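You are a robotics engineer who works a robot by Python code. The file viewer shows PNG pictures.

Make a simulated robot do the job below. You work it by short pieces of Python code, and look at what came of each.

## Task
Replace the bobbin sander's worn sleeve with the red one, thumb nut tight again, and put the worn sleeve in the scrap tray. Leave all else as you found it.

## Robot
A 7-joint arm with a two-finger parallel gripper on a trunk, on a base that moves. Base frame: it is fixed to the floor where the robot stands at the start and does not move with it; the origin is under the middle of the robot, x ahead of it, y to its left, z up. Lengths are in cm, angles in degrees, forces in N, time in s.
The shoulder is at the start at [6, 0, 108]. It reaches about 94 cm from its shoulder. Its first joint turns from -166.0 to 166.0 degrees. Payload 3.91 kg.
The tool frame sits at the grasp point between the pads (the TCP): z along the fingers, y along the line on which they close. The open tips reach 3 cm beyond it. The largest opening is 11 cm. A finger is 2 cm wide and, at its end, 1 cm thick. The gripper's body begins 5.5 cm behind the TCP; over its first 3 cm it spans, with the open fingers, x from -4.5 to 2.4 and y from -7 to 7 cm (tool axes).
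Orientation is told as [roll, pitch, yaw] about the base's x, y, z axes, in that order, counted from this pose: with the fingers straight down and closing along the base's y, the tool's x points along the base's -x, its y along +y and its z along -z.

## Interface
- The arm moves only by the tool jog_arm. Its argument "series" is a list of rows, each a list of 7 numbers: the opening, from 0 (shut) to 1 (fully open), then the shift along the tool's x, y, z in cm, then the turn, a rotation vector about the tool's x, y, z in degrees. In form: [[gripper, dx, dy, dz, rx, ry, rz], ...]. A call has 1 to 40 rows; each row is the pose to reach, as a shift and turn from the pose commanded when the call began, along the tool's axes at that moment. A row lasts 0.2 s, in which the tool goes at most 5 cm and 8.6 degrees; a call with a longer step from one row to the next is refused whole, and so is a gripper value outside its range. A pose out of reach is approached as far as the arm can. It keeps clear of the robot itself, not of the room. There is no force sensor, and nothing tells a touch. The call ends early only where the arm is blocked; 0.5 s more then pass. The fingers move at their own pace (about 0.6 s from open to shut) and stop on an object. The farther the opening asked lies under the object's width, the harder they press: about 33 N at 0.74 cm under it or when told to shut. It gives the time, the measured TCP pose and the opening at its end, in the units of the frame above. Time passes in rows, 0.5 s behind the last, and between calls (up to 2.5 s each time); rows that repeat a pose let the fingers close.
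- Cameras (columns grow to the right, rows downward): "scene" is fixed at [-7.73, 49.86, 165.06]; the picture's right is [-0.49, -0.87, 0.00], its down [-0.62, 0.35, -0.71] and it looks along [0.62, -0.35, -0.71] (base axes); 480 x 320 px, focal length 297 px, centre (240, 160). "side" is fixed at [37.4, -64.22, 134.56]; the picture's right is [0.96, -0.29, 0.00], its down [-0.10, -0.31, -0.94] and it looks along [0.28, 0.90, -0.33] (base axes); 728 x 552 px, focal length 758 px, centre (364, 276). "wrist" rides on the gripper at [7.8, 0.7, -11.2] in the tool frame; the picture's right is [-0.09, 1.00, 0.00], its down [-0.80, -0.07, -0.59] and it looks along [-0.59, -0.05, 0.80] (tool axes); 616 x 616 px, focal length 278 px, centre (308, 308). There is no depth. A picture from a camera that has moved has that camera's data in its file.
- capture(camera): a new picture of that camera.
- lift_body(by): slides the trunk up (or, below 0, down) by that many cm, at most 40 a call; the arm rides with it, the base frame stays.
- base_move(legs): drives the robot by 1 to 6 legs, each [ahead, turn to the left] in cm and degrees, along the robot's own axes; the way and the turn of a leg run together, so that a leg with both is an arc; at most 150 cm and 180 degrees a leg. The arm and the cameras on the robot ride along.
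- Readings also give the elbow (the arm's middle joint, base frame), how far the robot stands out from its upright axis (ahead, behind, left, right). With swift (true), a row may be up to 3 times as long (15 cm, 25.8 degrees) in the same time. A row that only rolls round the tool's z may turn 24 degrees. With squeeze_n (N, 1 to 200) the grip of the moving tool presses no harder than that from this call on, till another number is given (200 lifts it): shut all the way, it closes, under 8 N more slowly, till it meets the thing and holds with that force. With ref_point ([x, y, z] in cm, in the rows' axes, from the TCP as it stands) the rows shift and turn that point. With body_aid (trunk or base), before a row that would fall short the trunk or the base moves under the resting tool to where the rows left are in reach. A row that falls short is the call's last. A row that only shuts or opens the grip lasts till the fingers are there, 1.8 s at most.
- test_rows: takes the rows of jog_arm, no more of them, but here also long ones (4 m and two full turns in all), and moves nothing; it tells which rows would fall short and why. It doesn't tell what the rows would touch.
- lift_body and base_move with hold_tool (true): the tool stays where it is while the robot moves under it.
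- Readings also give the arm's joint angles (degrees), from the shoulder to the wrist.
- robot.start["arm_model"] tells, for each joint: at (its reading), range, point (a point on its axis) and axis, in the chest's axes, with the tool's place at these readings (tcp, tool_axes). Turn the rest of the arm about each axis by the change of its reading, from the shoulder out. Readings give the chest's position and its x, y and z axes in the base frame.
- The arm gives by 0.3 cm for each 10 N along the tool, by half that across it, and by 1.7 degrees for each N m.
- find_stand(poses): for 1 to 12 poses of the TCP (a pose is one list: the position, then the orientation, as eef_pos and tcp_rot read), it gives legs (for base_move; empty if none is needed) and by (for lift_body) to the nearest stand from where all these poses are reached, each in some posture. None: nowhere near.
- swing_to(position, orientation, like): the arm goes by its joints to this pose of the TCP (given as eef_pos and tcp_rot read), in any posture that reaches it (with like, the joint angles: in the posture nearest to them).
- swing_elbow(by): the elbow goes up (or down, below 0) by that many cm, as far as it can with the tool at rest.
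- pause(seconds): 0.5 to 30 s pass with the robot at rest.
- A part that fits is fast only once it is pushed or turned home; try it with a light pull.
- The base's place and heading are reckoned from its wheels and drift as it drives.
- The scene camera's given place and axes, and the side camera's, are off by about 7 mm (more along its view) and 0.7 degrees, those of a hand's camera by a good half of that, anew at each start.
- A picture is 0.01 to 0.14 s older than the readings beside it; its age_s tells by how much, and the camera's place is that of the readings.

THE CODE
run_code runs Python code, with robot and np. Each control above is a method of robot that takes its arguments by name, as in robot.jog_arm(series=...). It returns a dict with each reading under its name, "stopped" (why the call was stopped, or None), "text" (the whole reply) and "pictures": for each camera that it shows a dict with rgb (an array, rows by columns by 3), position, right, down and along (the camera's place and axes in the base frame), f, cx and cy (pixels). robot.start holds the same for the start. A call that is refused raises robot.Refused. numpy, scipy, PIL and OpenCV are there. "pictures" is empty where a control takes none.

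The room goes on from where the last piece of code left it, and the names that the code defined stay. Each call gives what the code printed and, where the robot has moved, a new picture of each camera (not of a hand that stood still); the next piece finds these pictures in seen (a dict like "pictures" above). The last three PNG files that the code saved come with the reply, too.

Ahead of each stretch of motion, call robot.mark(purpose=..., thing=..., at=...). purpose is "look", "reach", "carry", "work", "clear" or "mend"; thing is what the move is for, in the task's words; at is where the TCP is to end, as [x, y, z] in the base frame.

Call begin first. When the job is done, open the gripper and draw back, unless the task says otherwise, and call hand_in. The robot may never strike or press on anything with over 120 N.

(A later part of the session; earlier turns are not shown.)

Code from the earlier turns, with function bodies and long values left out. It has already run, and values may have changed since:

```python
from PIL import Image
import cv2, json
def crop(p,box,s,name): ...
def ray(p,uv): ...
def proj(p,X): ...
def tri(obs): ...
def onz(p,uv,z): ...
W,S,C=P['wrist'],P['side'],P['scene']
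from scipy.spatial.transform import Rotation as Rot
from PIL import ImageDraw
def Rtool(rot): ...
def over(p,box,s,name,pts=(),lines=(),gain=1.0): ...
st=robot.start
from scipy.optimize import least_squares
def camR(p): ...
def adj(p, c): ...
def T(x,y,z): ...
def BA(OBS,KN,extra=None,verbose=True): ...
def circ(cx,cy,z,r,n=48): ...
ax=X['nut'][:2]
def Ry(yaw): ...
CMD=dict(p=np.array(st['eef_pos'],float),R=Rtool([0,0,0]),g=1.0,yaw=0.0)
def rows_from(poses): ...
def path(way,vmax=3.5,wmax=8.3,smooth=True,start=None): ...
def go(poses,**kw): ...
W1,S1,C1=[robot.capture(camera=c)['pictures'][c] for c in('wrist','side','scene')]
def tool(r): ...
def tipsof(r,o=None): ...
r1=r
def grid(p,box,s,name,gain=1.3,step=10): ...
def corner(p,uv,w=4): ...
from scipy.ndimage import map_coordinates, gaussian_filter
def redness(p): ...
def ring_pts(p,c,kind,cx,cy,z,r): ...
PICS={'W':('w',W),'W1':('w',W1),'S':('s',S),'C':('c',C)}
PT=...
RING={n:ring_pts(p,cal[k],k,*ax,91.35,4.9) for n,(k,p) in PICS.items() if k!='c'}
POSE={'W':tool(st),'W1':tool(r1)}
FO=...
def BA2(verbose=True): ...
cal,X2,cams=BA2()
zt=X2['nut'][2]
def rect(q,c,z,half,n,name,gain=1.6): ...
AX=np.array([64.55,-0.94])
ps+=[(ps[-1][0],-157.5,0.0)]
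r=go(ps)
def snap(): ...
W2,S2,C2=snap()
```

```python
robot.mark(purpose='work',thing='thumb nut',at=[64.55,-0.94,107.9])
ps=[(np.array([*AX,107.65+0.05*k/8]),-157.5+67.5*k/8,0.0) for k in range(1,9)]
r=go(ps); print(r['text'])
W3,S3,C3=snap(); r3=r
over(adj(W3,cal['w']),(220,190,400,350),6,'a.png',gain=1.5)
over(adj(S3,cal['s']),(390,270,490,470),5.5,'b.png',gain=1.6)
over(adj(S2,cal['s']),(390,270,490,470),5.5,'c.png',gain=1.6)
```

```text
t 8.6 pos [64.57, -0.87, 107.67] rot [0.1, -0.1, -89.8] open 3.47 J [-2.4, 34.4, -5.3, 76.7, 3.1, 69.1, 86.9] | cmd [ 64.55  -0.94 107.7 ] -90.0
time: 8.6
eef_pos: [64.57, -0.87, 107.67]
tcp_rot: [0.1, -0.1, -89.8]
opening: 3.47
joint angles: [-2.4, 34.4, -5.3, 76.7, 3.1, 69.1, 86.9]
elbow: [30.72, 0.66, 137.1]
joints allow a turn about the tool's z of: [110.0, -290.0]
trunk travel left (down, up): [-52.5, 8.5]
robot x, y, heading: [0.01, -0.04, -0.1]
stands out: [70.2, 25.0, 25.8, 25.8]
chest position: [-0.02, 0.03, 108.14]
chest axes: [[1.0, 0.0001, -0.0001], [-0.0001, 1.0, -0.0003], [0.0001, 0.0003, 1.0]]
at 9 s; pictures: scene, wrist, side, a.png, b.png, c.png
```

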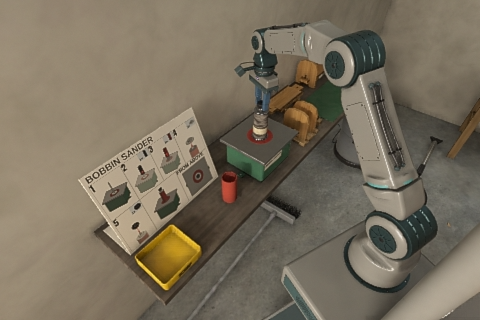

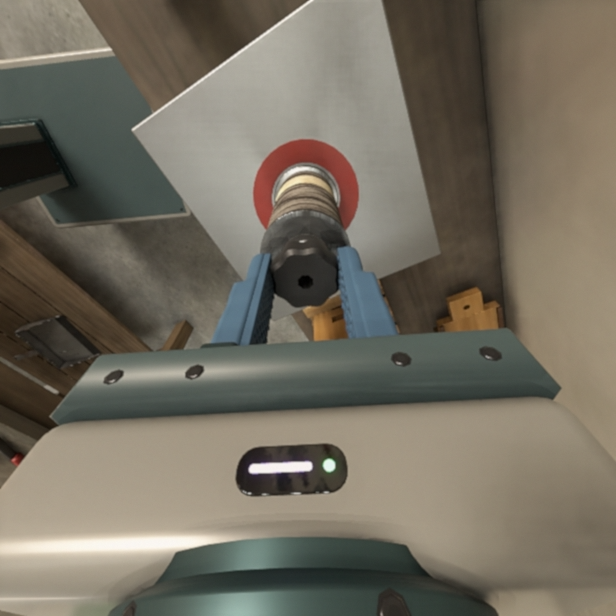

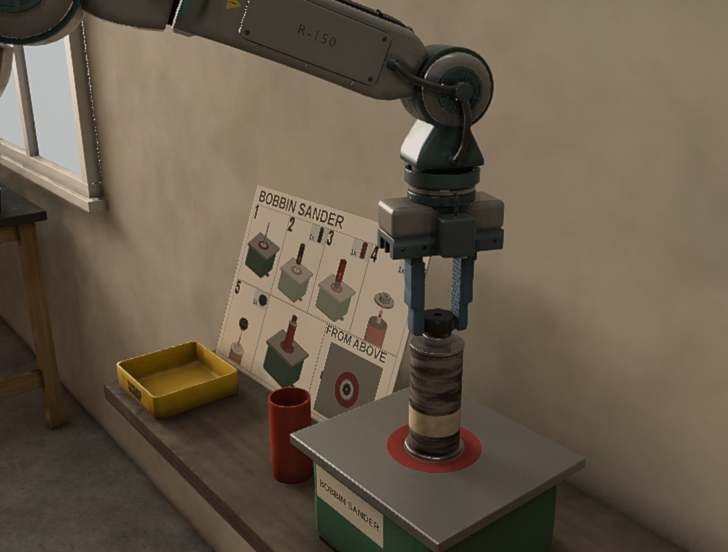

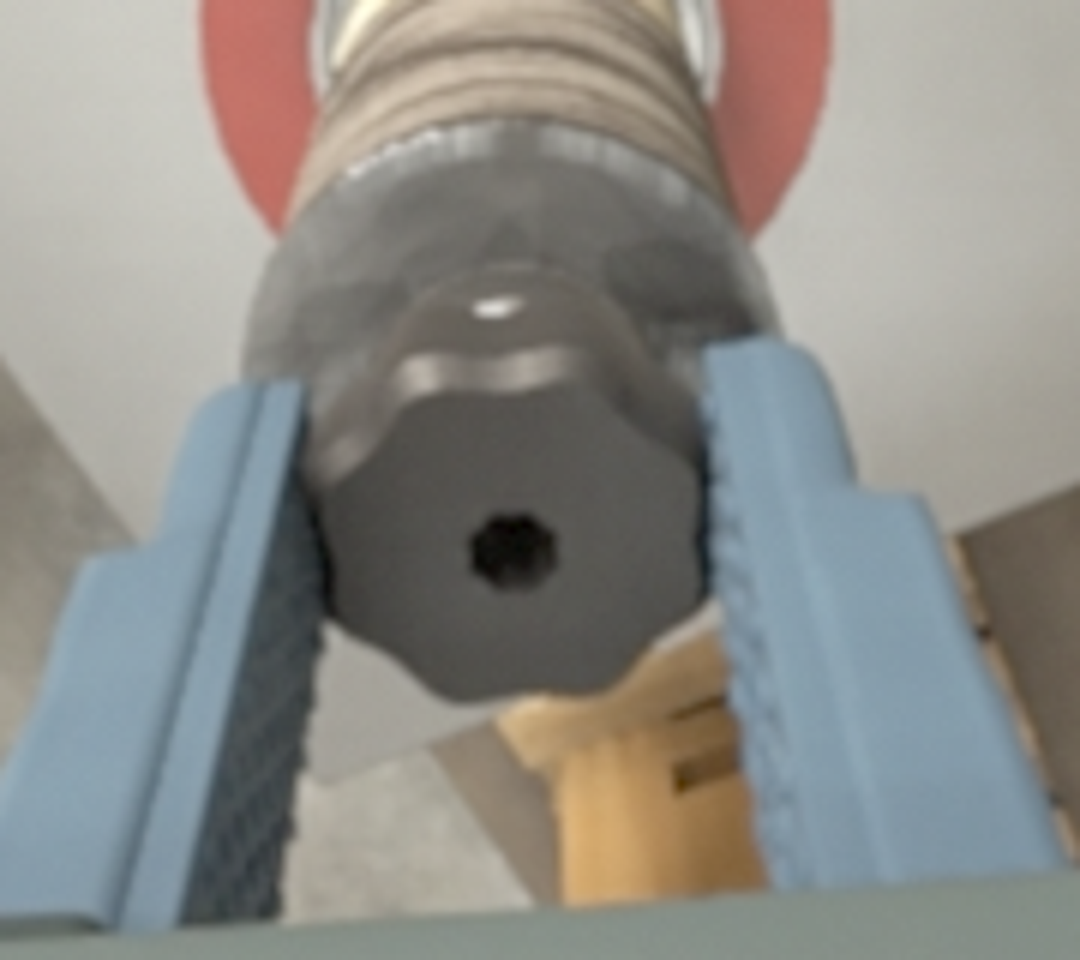

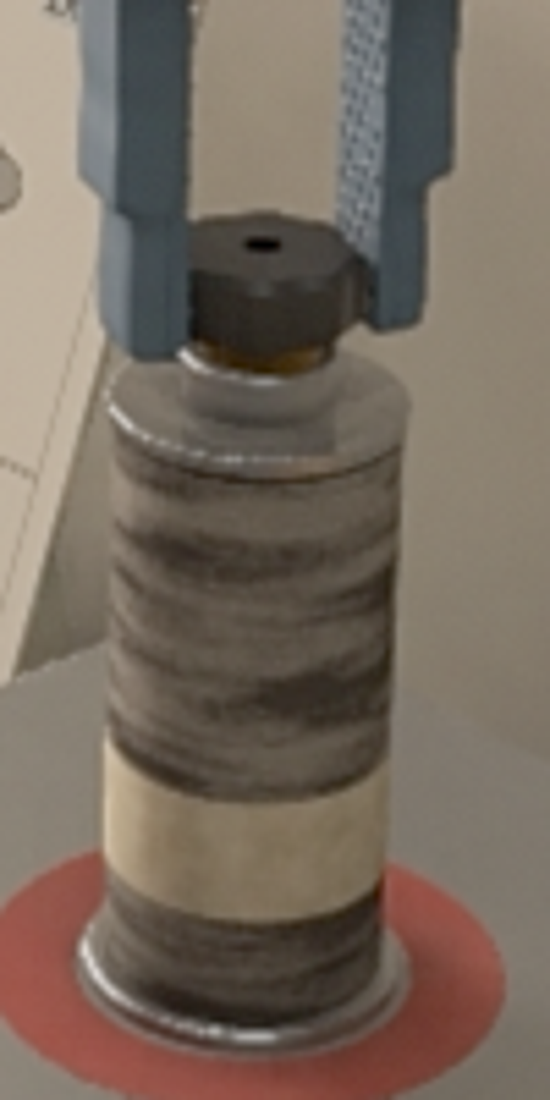

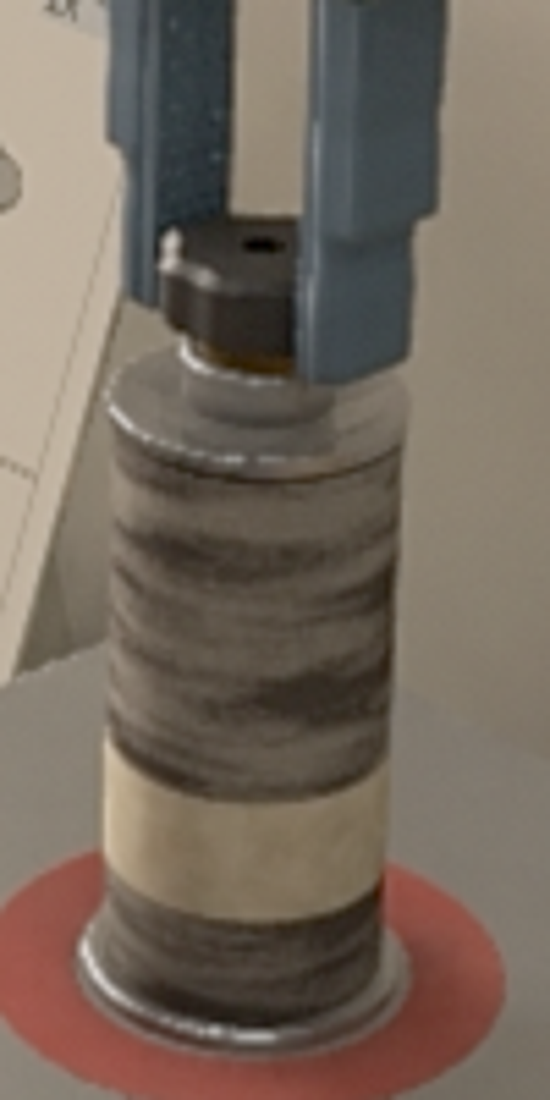

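```python
def stroke(yaw1,dz,step=22.5,g=0.0):
    y0=CMD['yaw'];p0=CMD['p'].copy(); n=int(np.ceil(abs(yaw1-y0)/step-1e-6))
    return [(p0+np.array([0,0,dz*k/n]),y0+(yaw1-y0)*k/n,g) for k in range(1,n+1)]
try:
    r=go(stroke(157.5,0.17))
except robot.Refused as e:
    print('refused',e)
    ps=[(CMD['p']+[0,0,0.15],CMD['yaw']+8,0.0)]; ps+=[(ps[0][0],y,0.0) for y in np.linspace(ps[0][1],157.5,12)[1:]]
    r=go(ps)
print(r['text'])
W4,S4,C4=snap(); r4=r
over(adj(W4,cal['w']),(220,190,400,350),6,'a.png',gain=1.5)
over(adj(S4,cal['s']),(395,295,485,385),12,'b.png',gain=1.6)
```

```text
t 11.2 pos [64.52, -0.87, 107.79] rot [0.0, -0.1, 158.0] open 3.47 J [29.1, 42.4, 48.4, 76.4, -31.4, 74.9, -138.2] | cmd [ 64.55  -0.94 107.87] 157.5
time: 11.2
eef_pos: [64.52, -0.87, 107.79]
tcp_rot: [0.0, -0.1, 158.0]
opening: 3.47
joint angles: [29.1, 42.4, 48.4, 76.4, -31.4, 74.9, -138.2]
elbow: [31.35, -10.74, 134.0]
joints allow a turn about the tool's z of: [360.0, -40.0]
trunk travel left (down, up): [-52.5, 8.5]
robot x, y, heading: [0.01, -0.04, -0.1]
stands out: [74.2, 25.0, 25.8, 25.8]
chest position: [-0.03, 0.02, 108.13]
chest axes: [[1.0, 0.0002, 0.0], [-0.0002, 1.0, -0.0002], [0.0, 0.0002, 1.0]]
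at 11 s; pictures: scene, wrist, side, a.png, b.png
```

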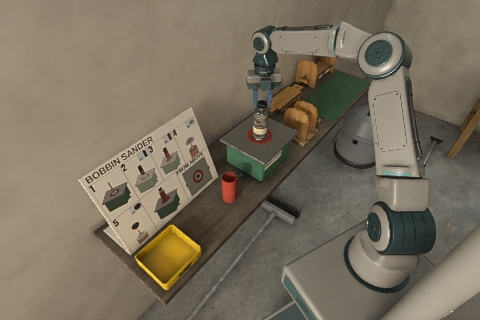

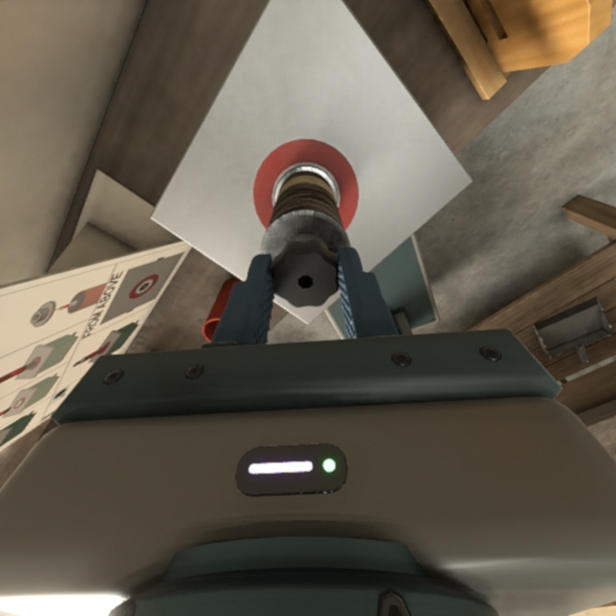

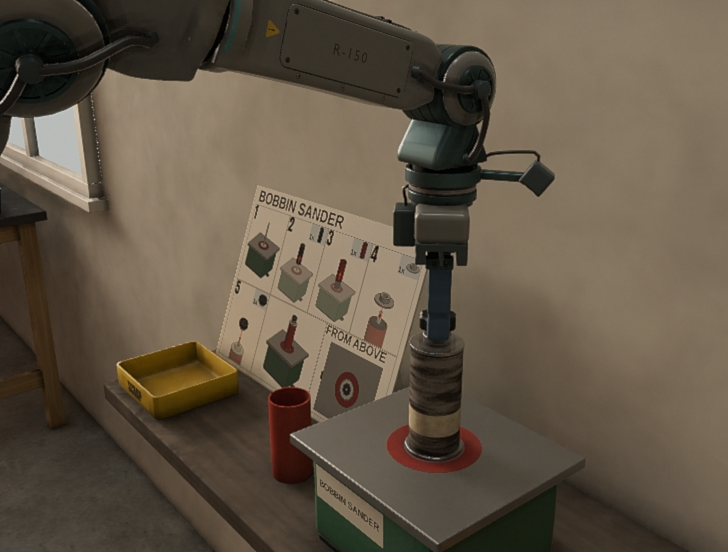

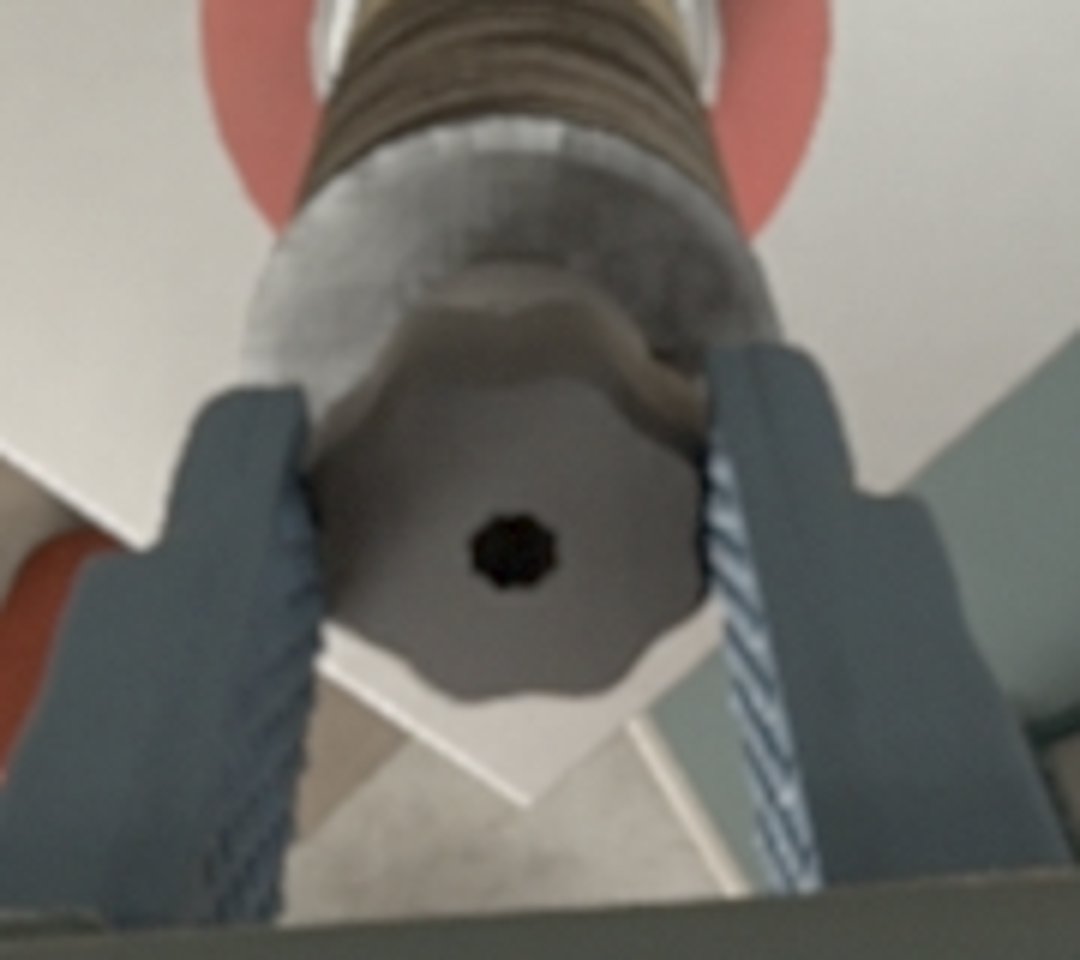

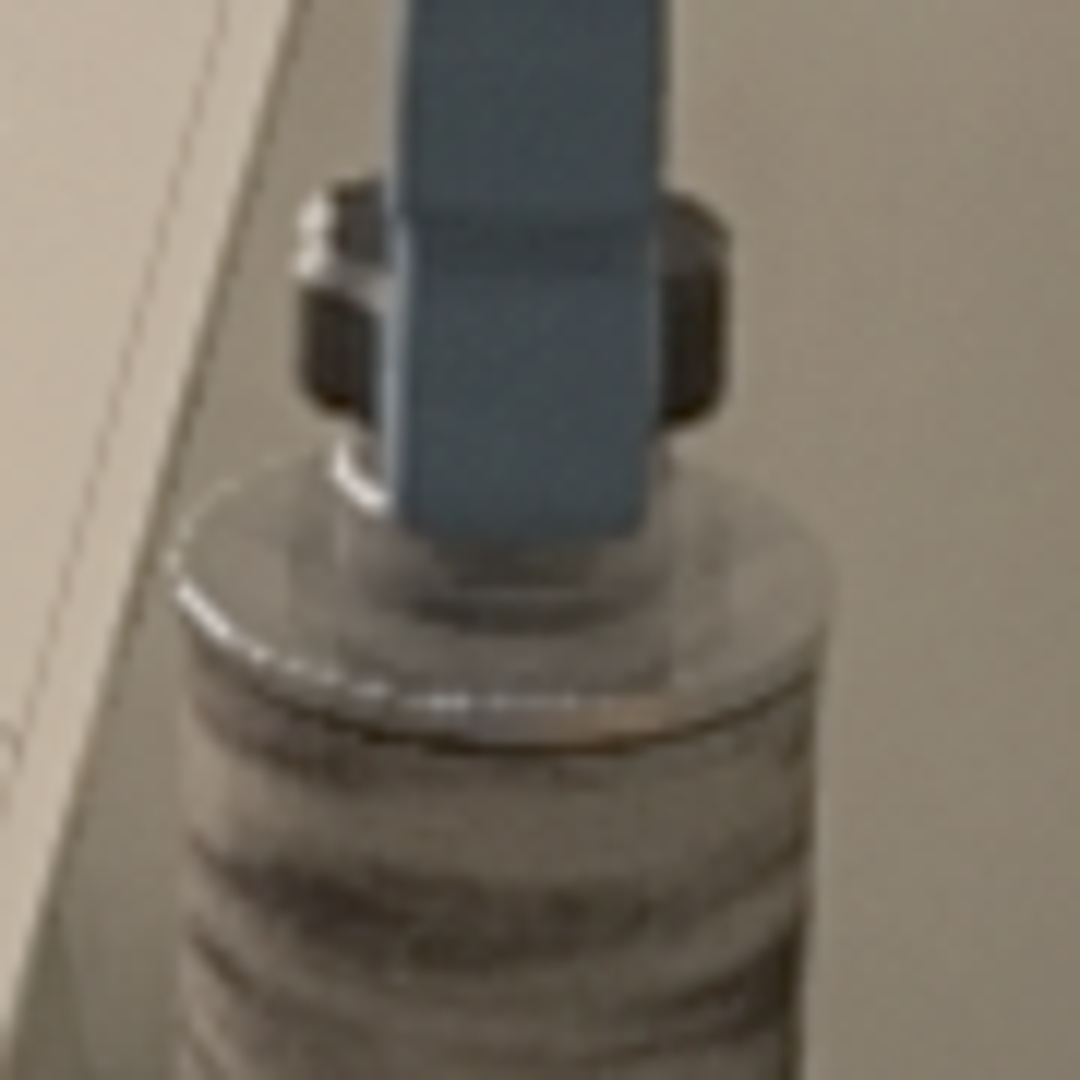

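```python
def regrip(yaw1,z,gopen=0.44):
    y0=CMD['yaw']; p0=CMD['p'].copy(); p1=np.array([*AX,z]); n=int(np.ceil(abs(yaw1-y0)/22.5-1e-6))
    ps=[(p0,y0,gopen)]+[(p0+(p1-p0)*k/n,y0+(yaw1-y0)*k/n,gopen) for k in range(1,n+1)]+[(p1,yaw1,0.0)]
    return ps
def stroke_from(p0,y0,yaw1,dz,step=22.5,g=0.0):
    n=int(np.ceil(abs(yaw1-y0)/step-1e-6))
    return [(p0+np.array([0,0,dz*k/n]),y0+(yaw1-y0)*k/n,g) for k in range(1,n+1)]
ps=regrip(-157.5,107.79); ps+=stroke_from(ps[-1][0],-157.5,157.5,0.40)
r=go(ps); print(r['text'])
W5,S5,C5=snap(); r5=r
over(adj(W5,cal['w']),(220,190,400,350),6,'a.png',gain=1.5)
over(adj(S5,cal['s']),(395,295,485,385),12,'b.png',gain=1.6)
```

```text
t 18.4 pos [64.57, -0.97, 107.94] rot [-0.2, 0.1, 157.3] open 3.47 J [29.6, 42.5, 49.2, 76.5, -31.8, 74.9, -137.3] | cmd [ 64.55  -0.94 108.19] 157.5
time: 18.4
eef_pos: [64.57, -0.97, 107.94]
tcp_rot: [-0.2, 0.1, 157.3]
opening: 3.47
joint angles: [29.6, 42.5, 49.2, 76.5, -31.8, 74.9, -137.3]
elbow: [31.4, -11.04, 134.41]
joints allow a turn about the tool's z of: [360.0, -40.0]
trunk travel left (down, up): [-52.5, 8.5]
robot x, y, heading: [0.01, -0.04, -0.1]
stands out: [74.2, 25.0, 25.8, 25.8]
chest position: [-0.01, 0.03, 108.13]
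chest axes: [[1.0, 0.0002, -0.0002], [-0.0002, 1.0, -0.0003], [0.0002, 0.0003, 1.0]]
at 18 s; pictures: scene, wrist, side, a.png, b.png
```

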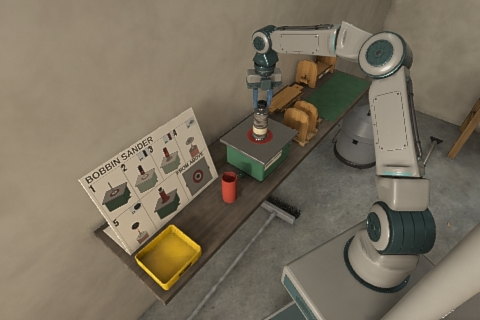

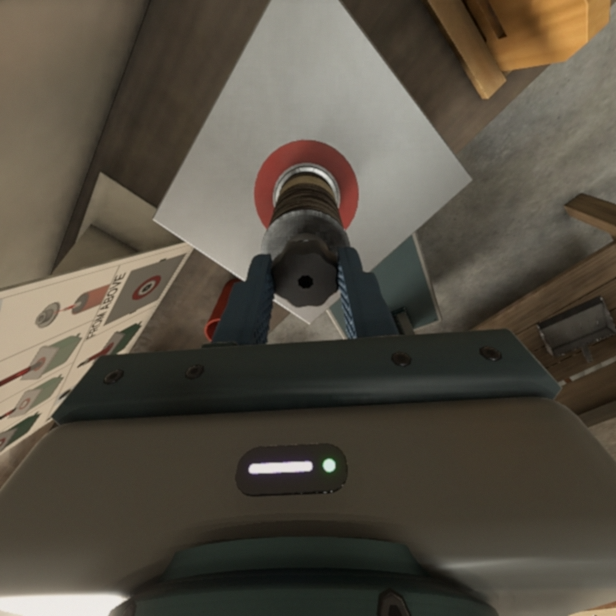

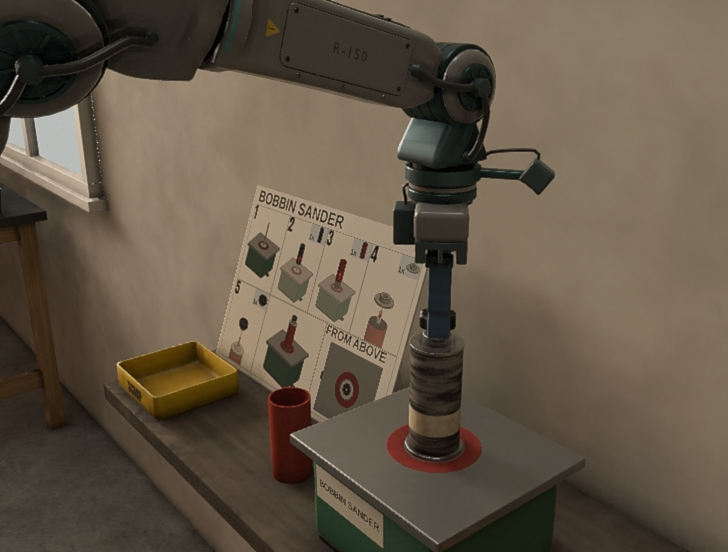

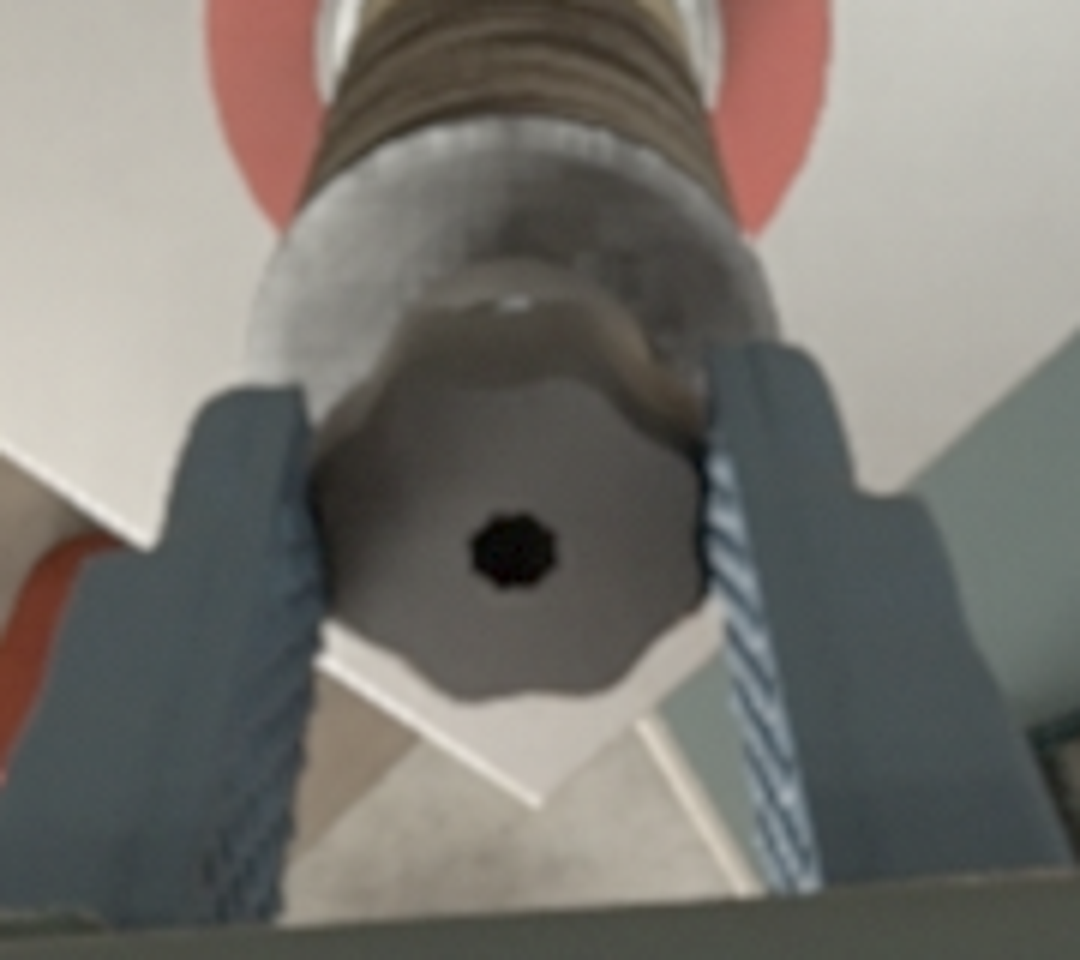

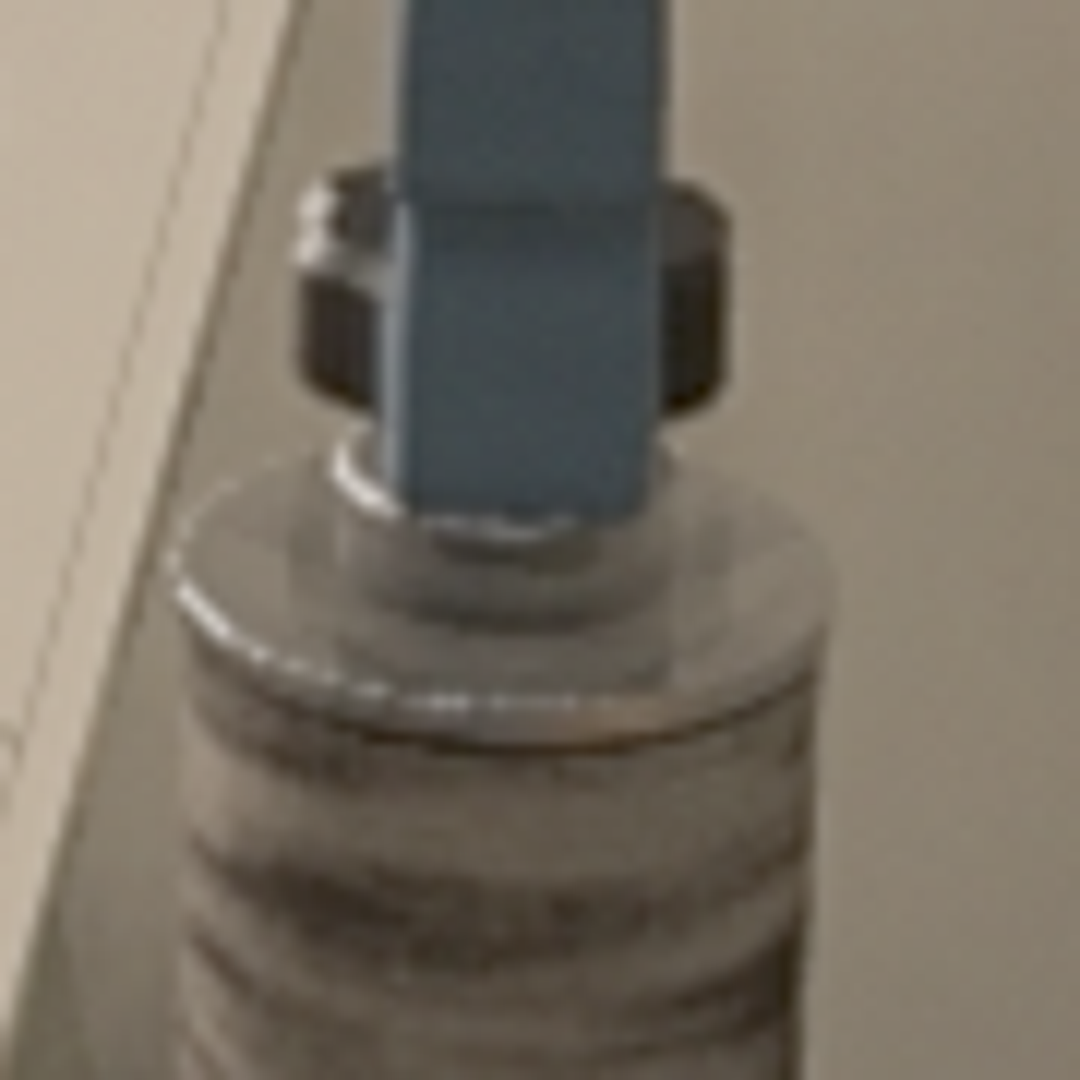

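```python
ps=regrip(-157.5,107.90); ps+=stroke_from(ps[-1][0],-157.5,157.5,0.40)
r=go(ps); print(r['text'])
W6,S6,C6=snap(); r6=r
over(adj(W6,cal['w']),(220,190,400,350),6,'a.png',gain=1.5)
over(adj(S6,cal['s']),(395,295,485,385),12,'b.png',gain=1.6)
```

```text
t 25.7 pos [64.66, -0.76, 108.06] rot [-0.1, 0.3, 157.6] open 3.47 J [29.5, 42.1, 48.9, 76.7, -31.6, 74.8, -137.8] | cmd [ 64.55  -0.94 108.3 ] 157.5
time: 25.7
eef_pos: [64.66, -0.76, 108.06]
tcp_rot: [-0.1, 0.3, 157.6]
opening: 3.47
joint angles: [29.5, 42.1, 48.9, 76.7, -31.6, 74.8, -137.8]
elbow: [31.21, -11.09, 134.71]
joints allow a turn about the tool's z of: [360.0, -40.0]
trunk travel left (down, up): [-52.5, 8.5]
robot x, y, heading: [0.01, -0.04, -0.1]
stands out: [74.2, 25.0, 25.8, 25.8]
chest position: [-0.09, 0.02, 107.93]
chest axes: [[1.0, 0.0001, -0.0007], [-0.0001, 1.0, -0.0004], [0.0007, 0.0004, 1.0]]
at 26 s; pictures: scene, wrist, side, a.png, b.png
```

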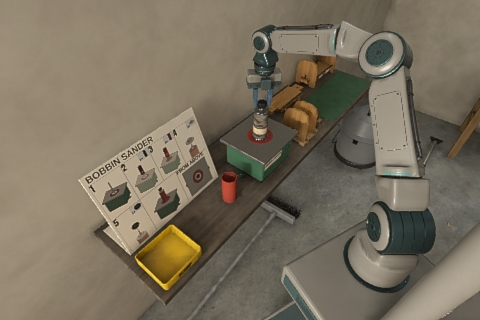

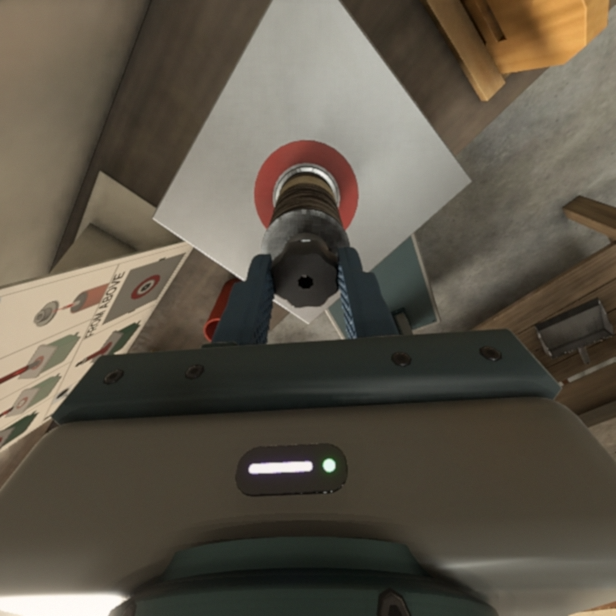

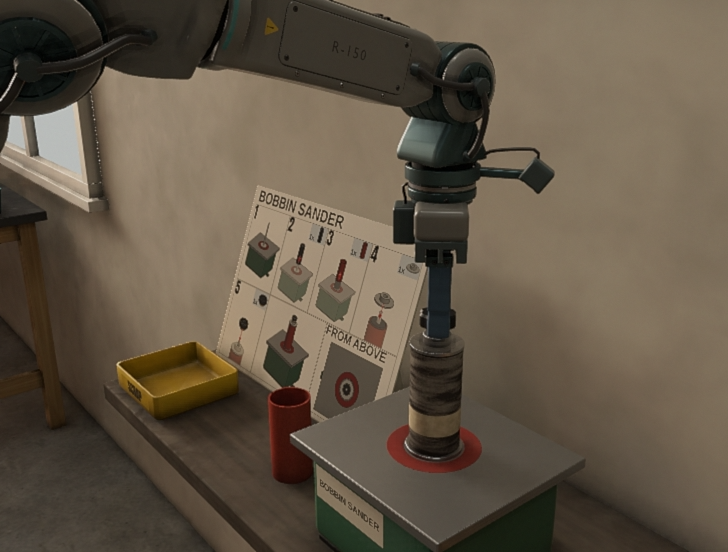

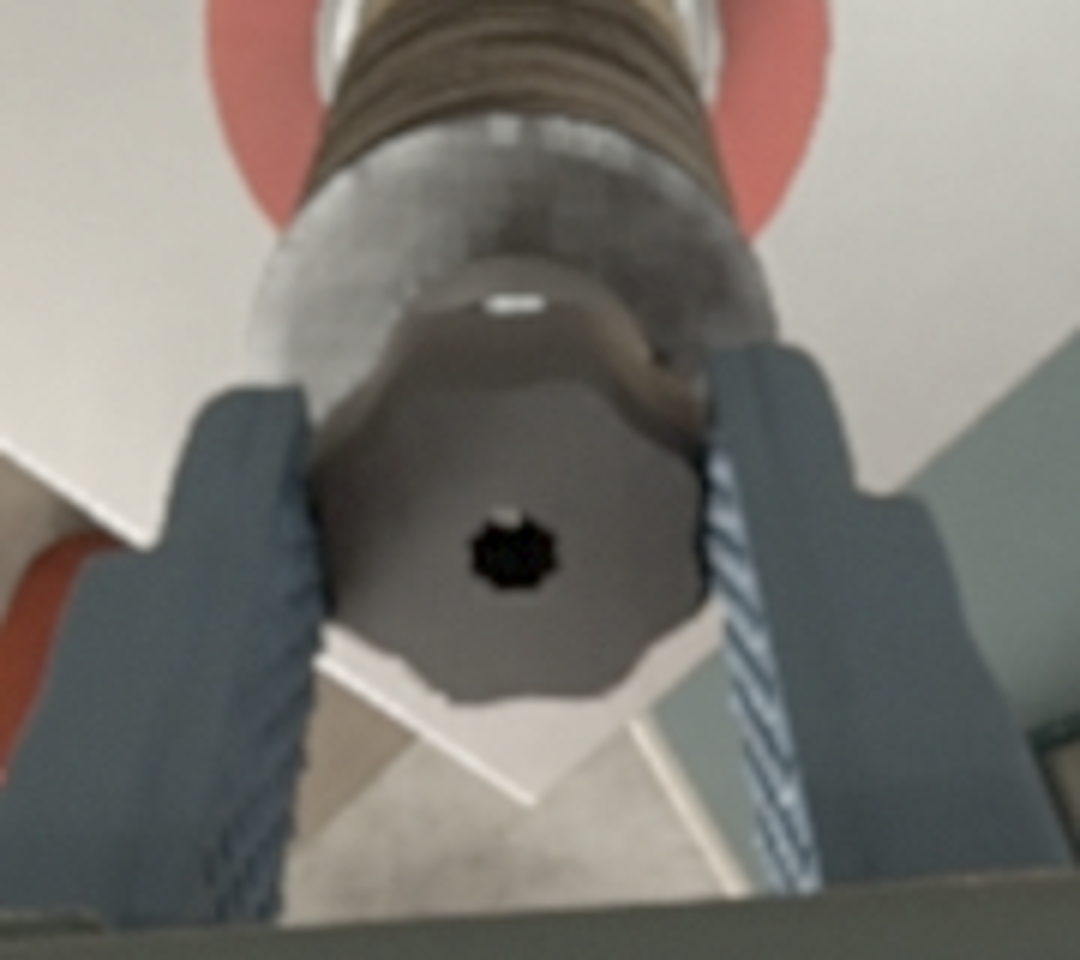

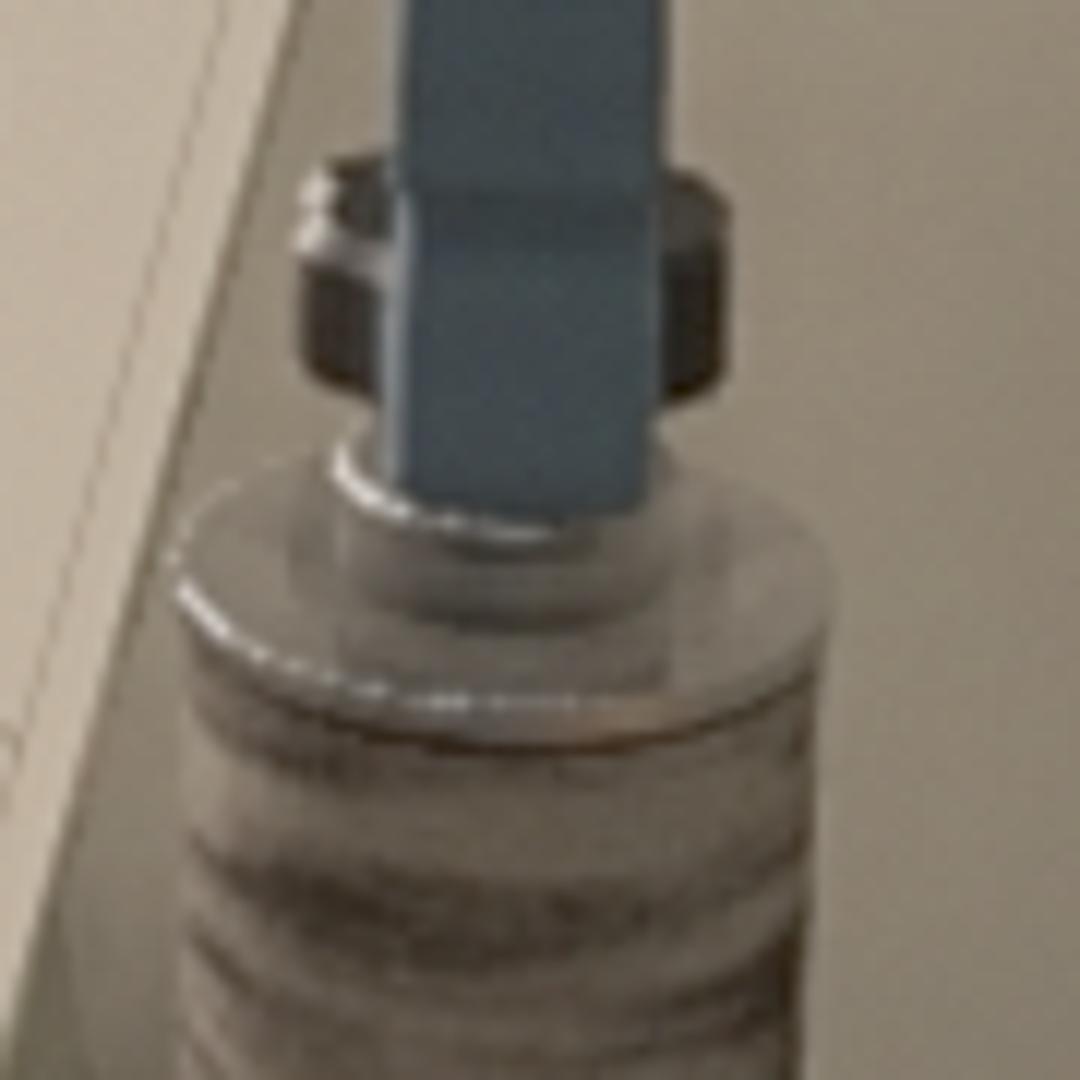

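```python
ps=regrip(-157.5,108.01); ps+=stroke_from(ps[-1][0],-157.5,157.5,0.38)
r=go(ps); print(r['text'])
W7,S7,C7=snap(); r7=r
over(adj(W7,cal['w']),(220,190,400,350),6,'a.png',gain=1.5)
over(adj(S7,cal['s']),(395,295,485,385),12,'b.png',gain=1.6)
```

```text
t 32.9 pos [64.54, -0.91, 108.2] rot [-0.1, 0.0, 157.7] open 3.47 J [29.3, 42.1, 48.8, 76.2, -31.4, 75.3, -137.8] | cmd [ 64.55  -0.94 108.39] 157.5
time: 32.9
eef_pos: [64.54, -0.91, 108.2]
tcp_rot: [-0.1, 0.0, 157.7]
opening: 3.47
joint angles: [29.3, 42.1, 48.8, 76.2, -31.4, 75.3, -137.8]
elbow: [31.14, -10.68, 134.34]
joints allow a turn about the tool's z of: [360.0, -40.0]
trunk travel left (down, up): [-52.5, 8.5]
robot x, y, heading: [0.01, -0.04, -0.1]
stands out: [74.2, 25.0, 25.8, 25.8]
chest position: [-0.01, -0.0, 107.94]
chest axes: [[1.0, 0.0001, -0.0001], [-0.0001, 1.0, -0.0003], [0.0001, 0.0003, 1.0]]
at 33 s; pictures: scene, wrist, side, a.png, b.png
```

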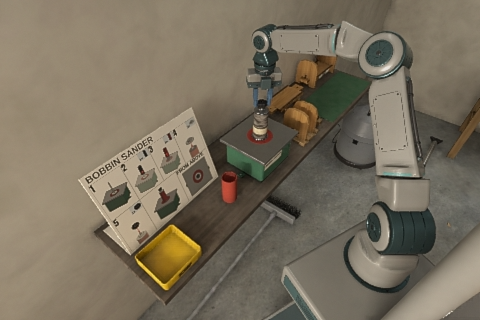

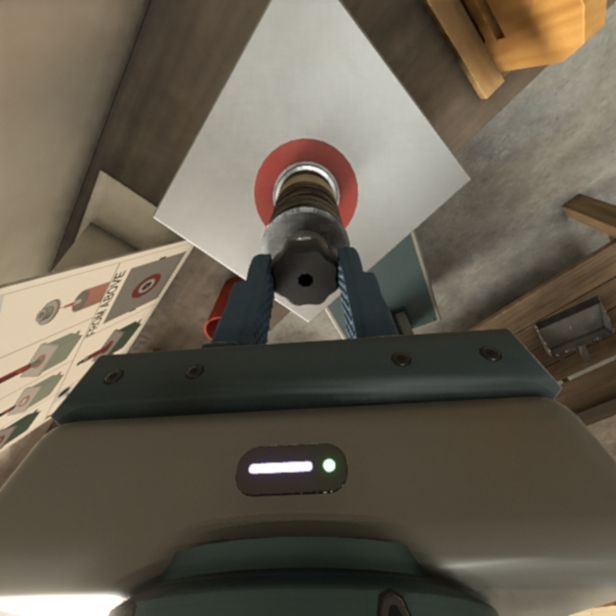

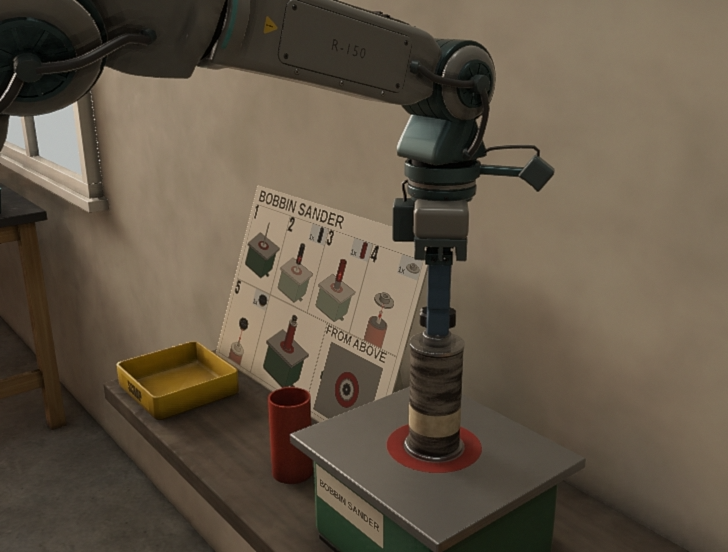

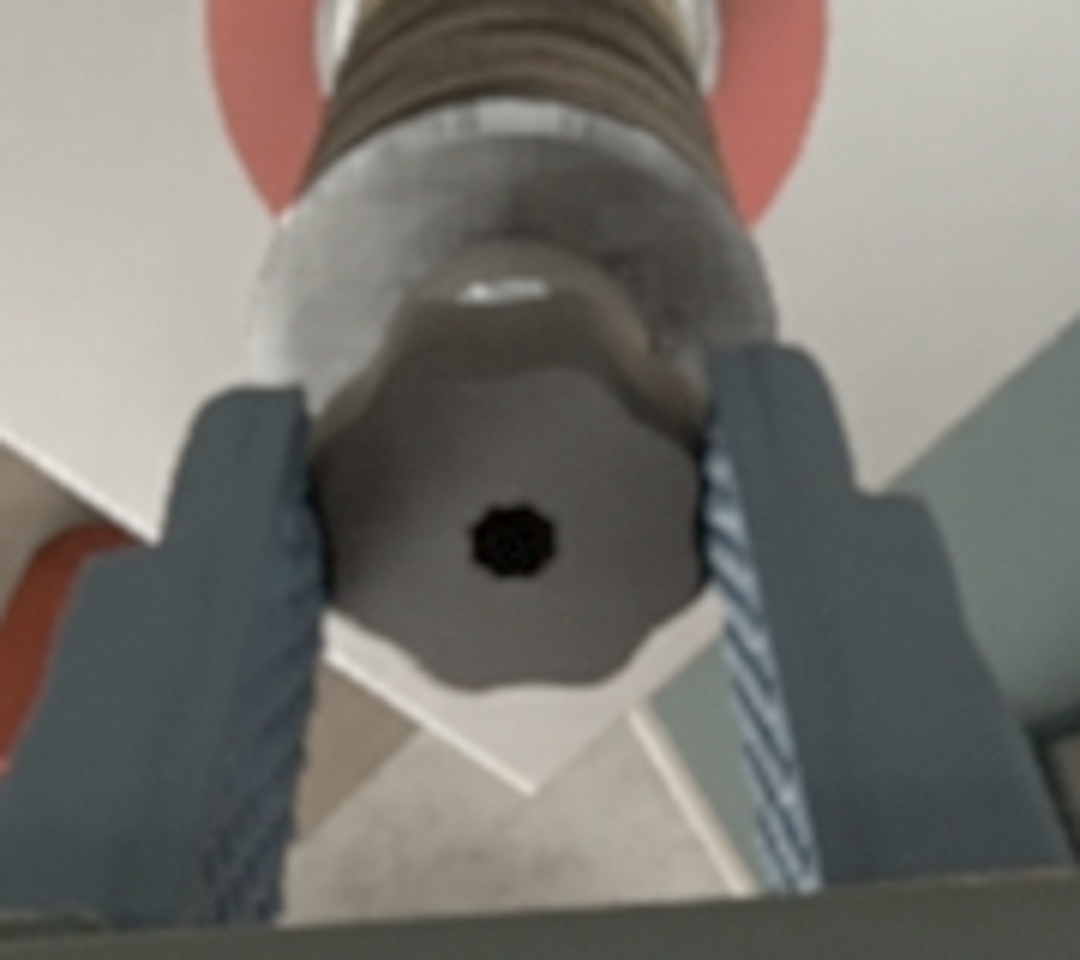

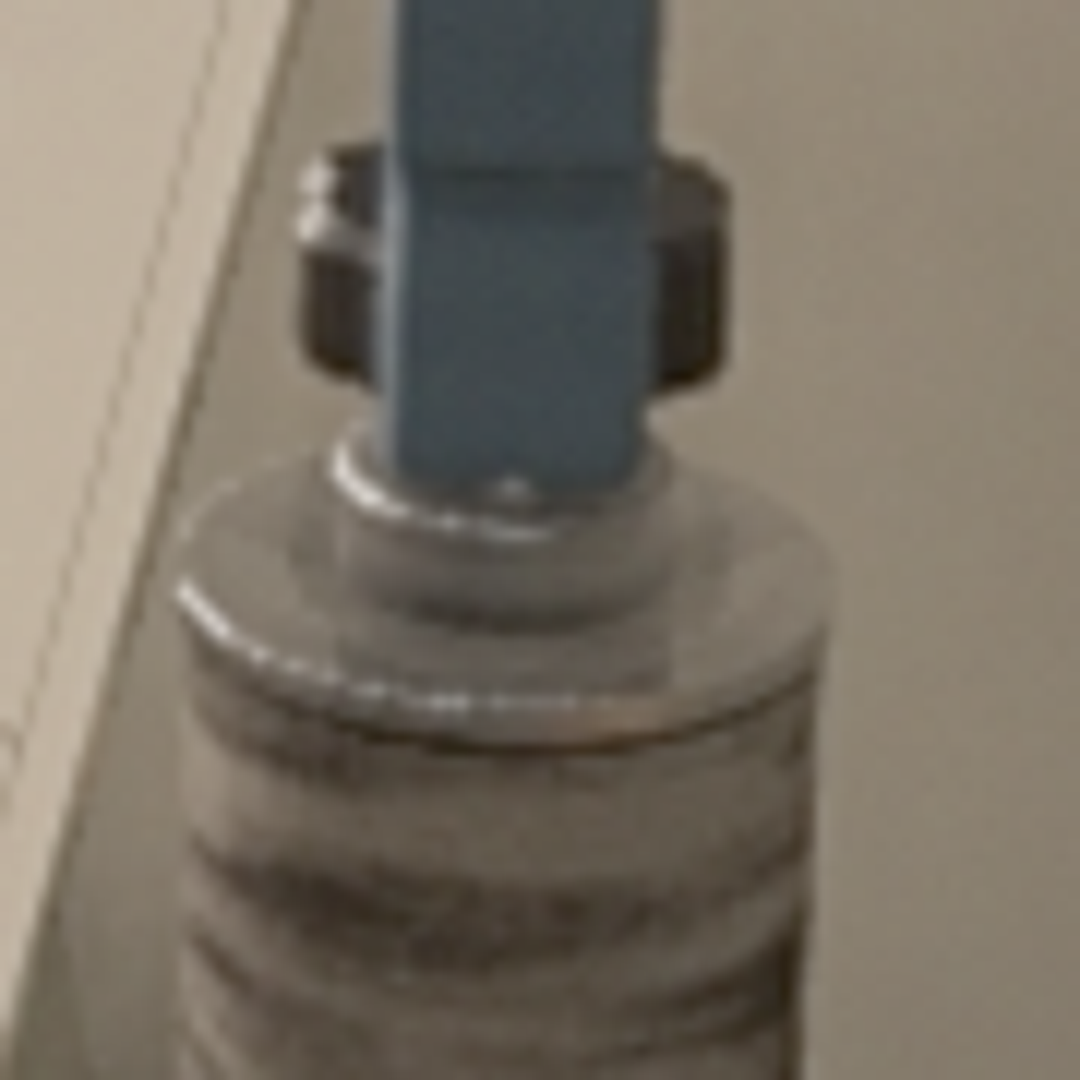

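```python
ps=regrip(-157.5,108.12); ps+=stroke_from(ps[-1][0],-157.5,157.5,0.45)
r=go(ps); print(r['text'])
W8,S8,C8=snap(); r8=r
over(adj(W8,cal['w']),(220,190,400,350),6,'a.png',gain=1.5)
over(adj(S8,cal['s']),(395,295,485,385),12,'b.png',gain=1.6)
```

```text
t 40.2 pos [64.57, -0.92, 108.23] rot [-0.1, 0.1, 157.8] open 3.47 J [29.3, 42.0, 48.7, 76.2, -31.3, 75.2, -138.0] | cmd [ 64.55  -0.94 108.57] 157.5
time: 40.2
eef_pos: [64.57, -0.92, 108.23]
tcp_rot: [-0.1, 0.1, 157.8]
opening: 3.47
joint angles: [29.3, 42.0, 48.7, 76.2, -31.3, 75.2, -138.0]
elbow: [31.13, -10.84, 134.44]
joints allow a turn about the tool's z of: [360.0, -40.0]
trunk travel left (down, up): [-52.5, 8.5]
robot x, y, heading: [0.01, -0.04, -0.1]
stands out: [74.2, 25.0, 25.8, 25.8]
chest position: [0.01, -0.0, 107.95]
chest axes: [[1.0, 0.0002, -0.0003], [-0.0002, 1.0, -0.0003], [0.0003, 0.0003, 1.0]]
at 40 s; pictures: scene, wrist, side, a.png, b.png
```

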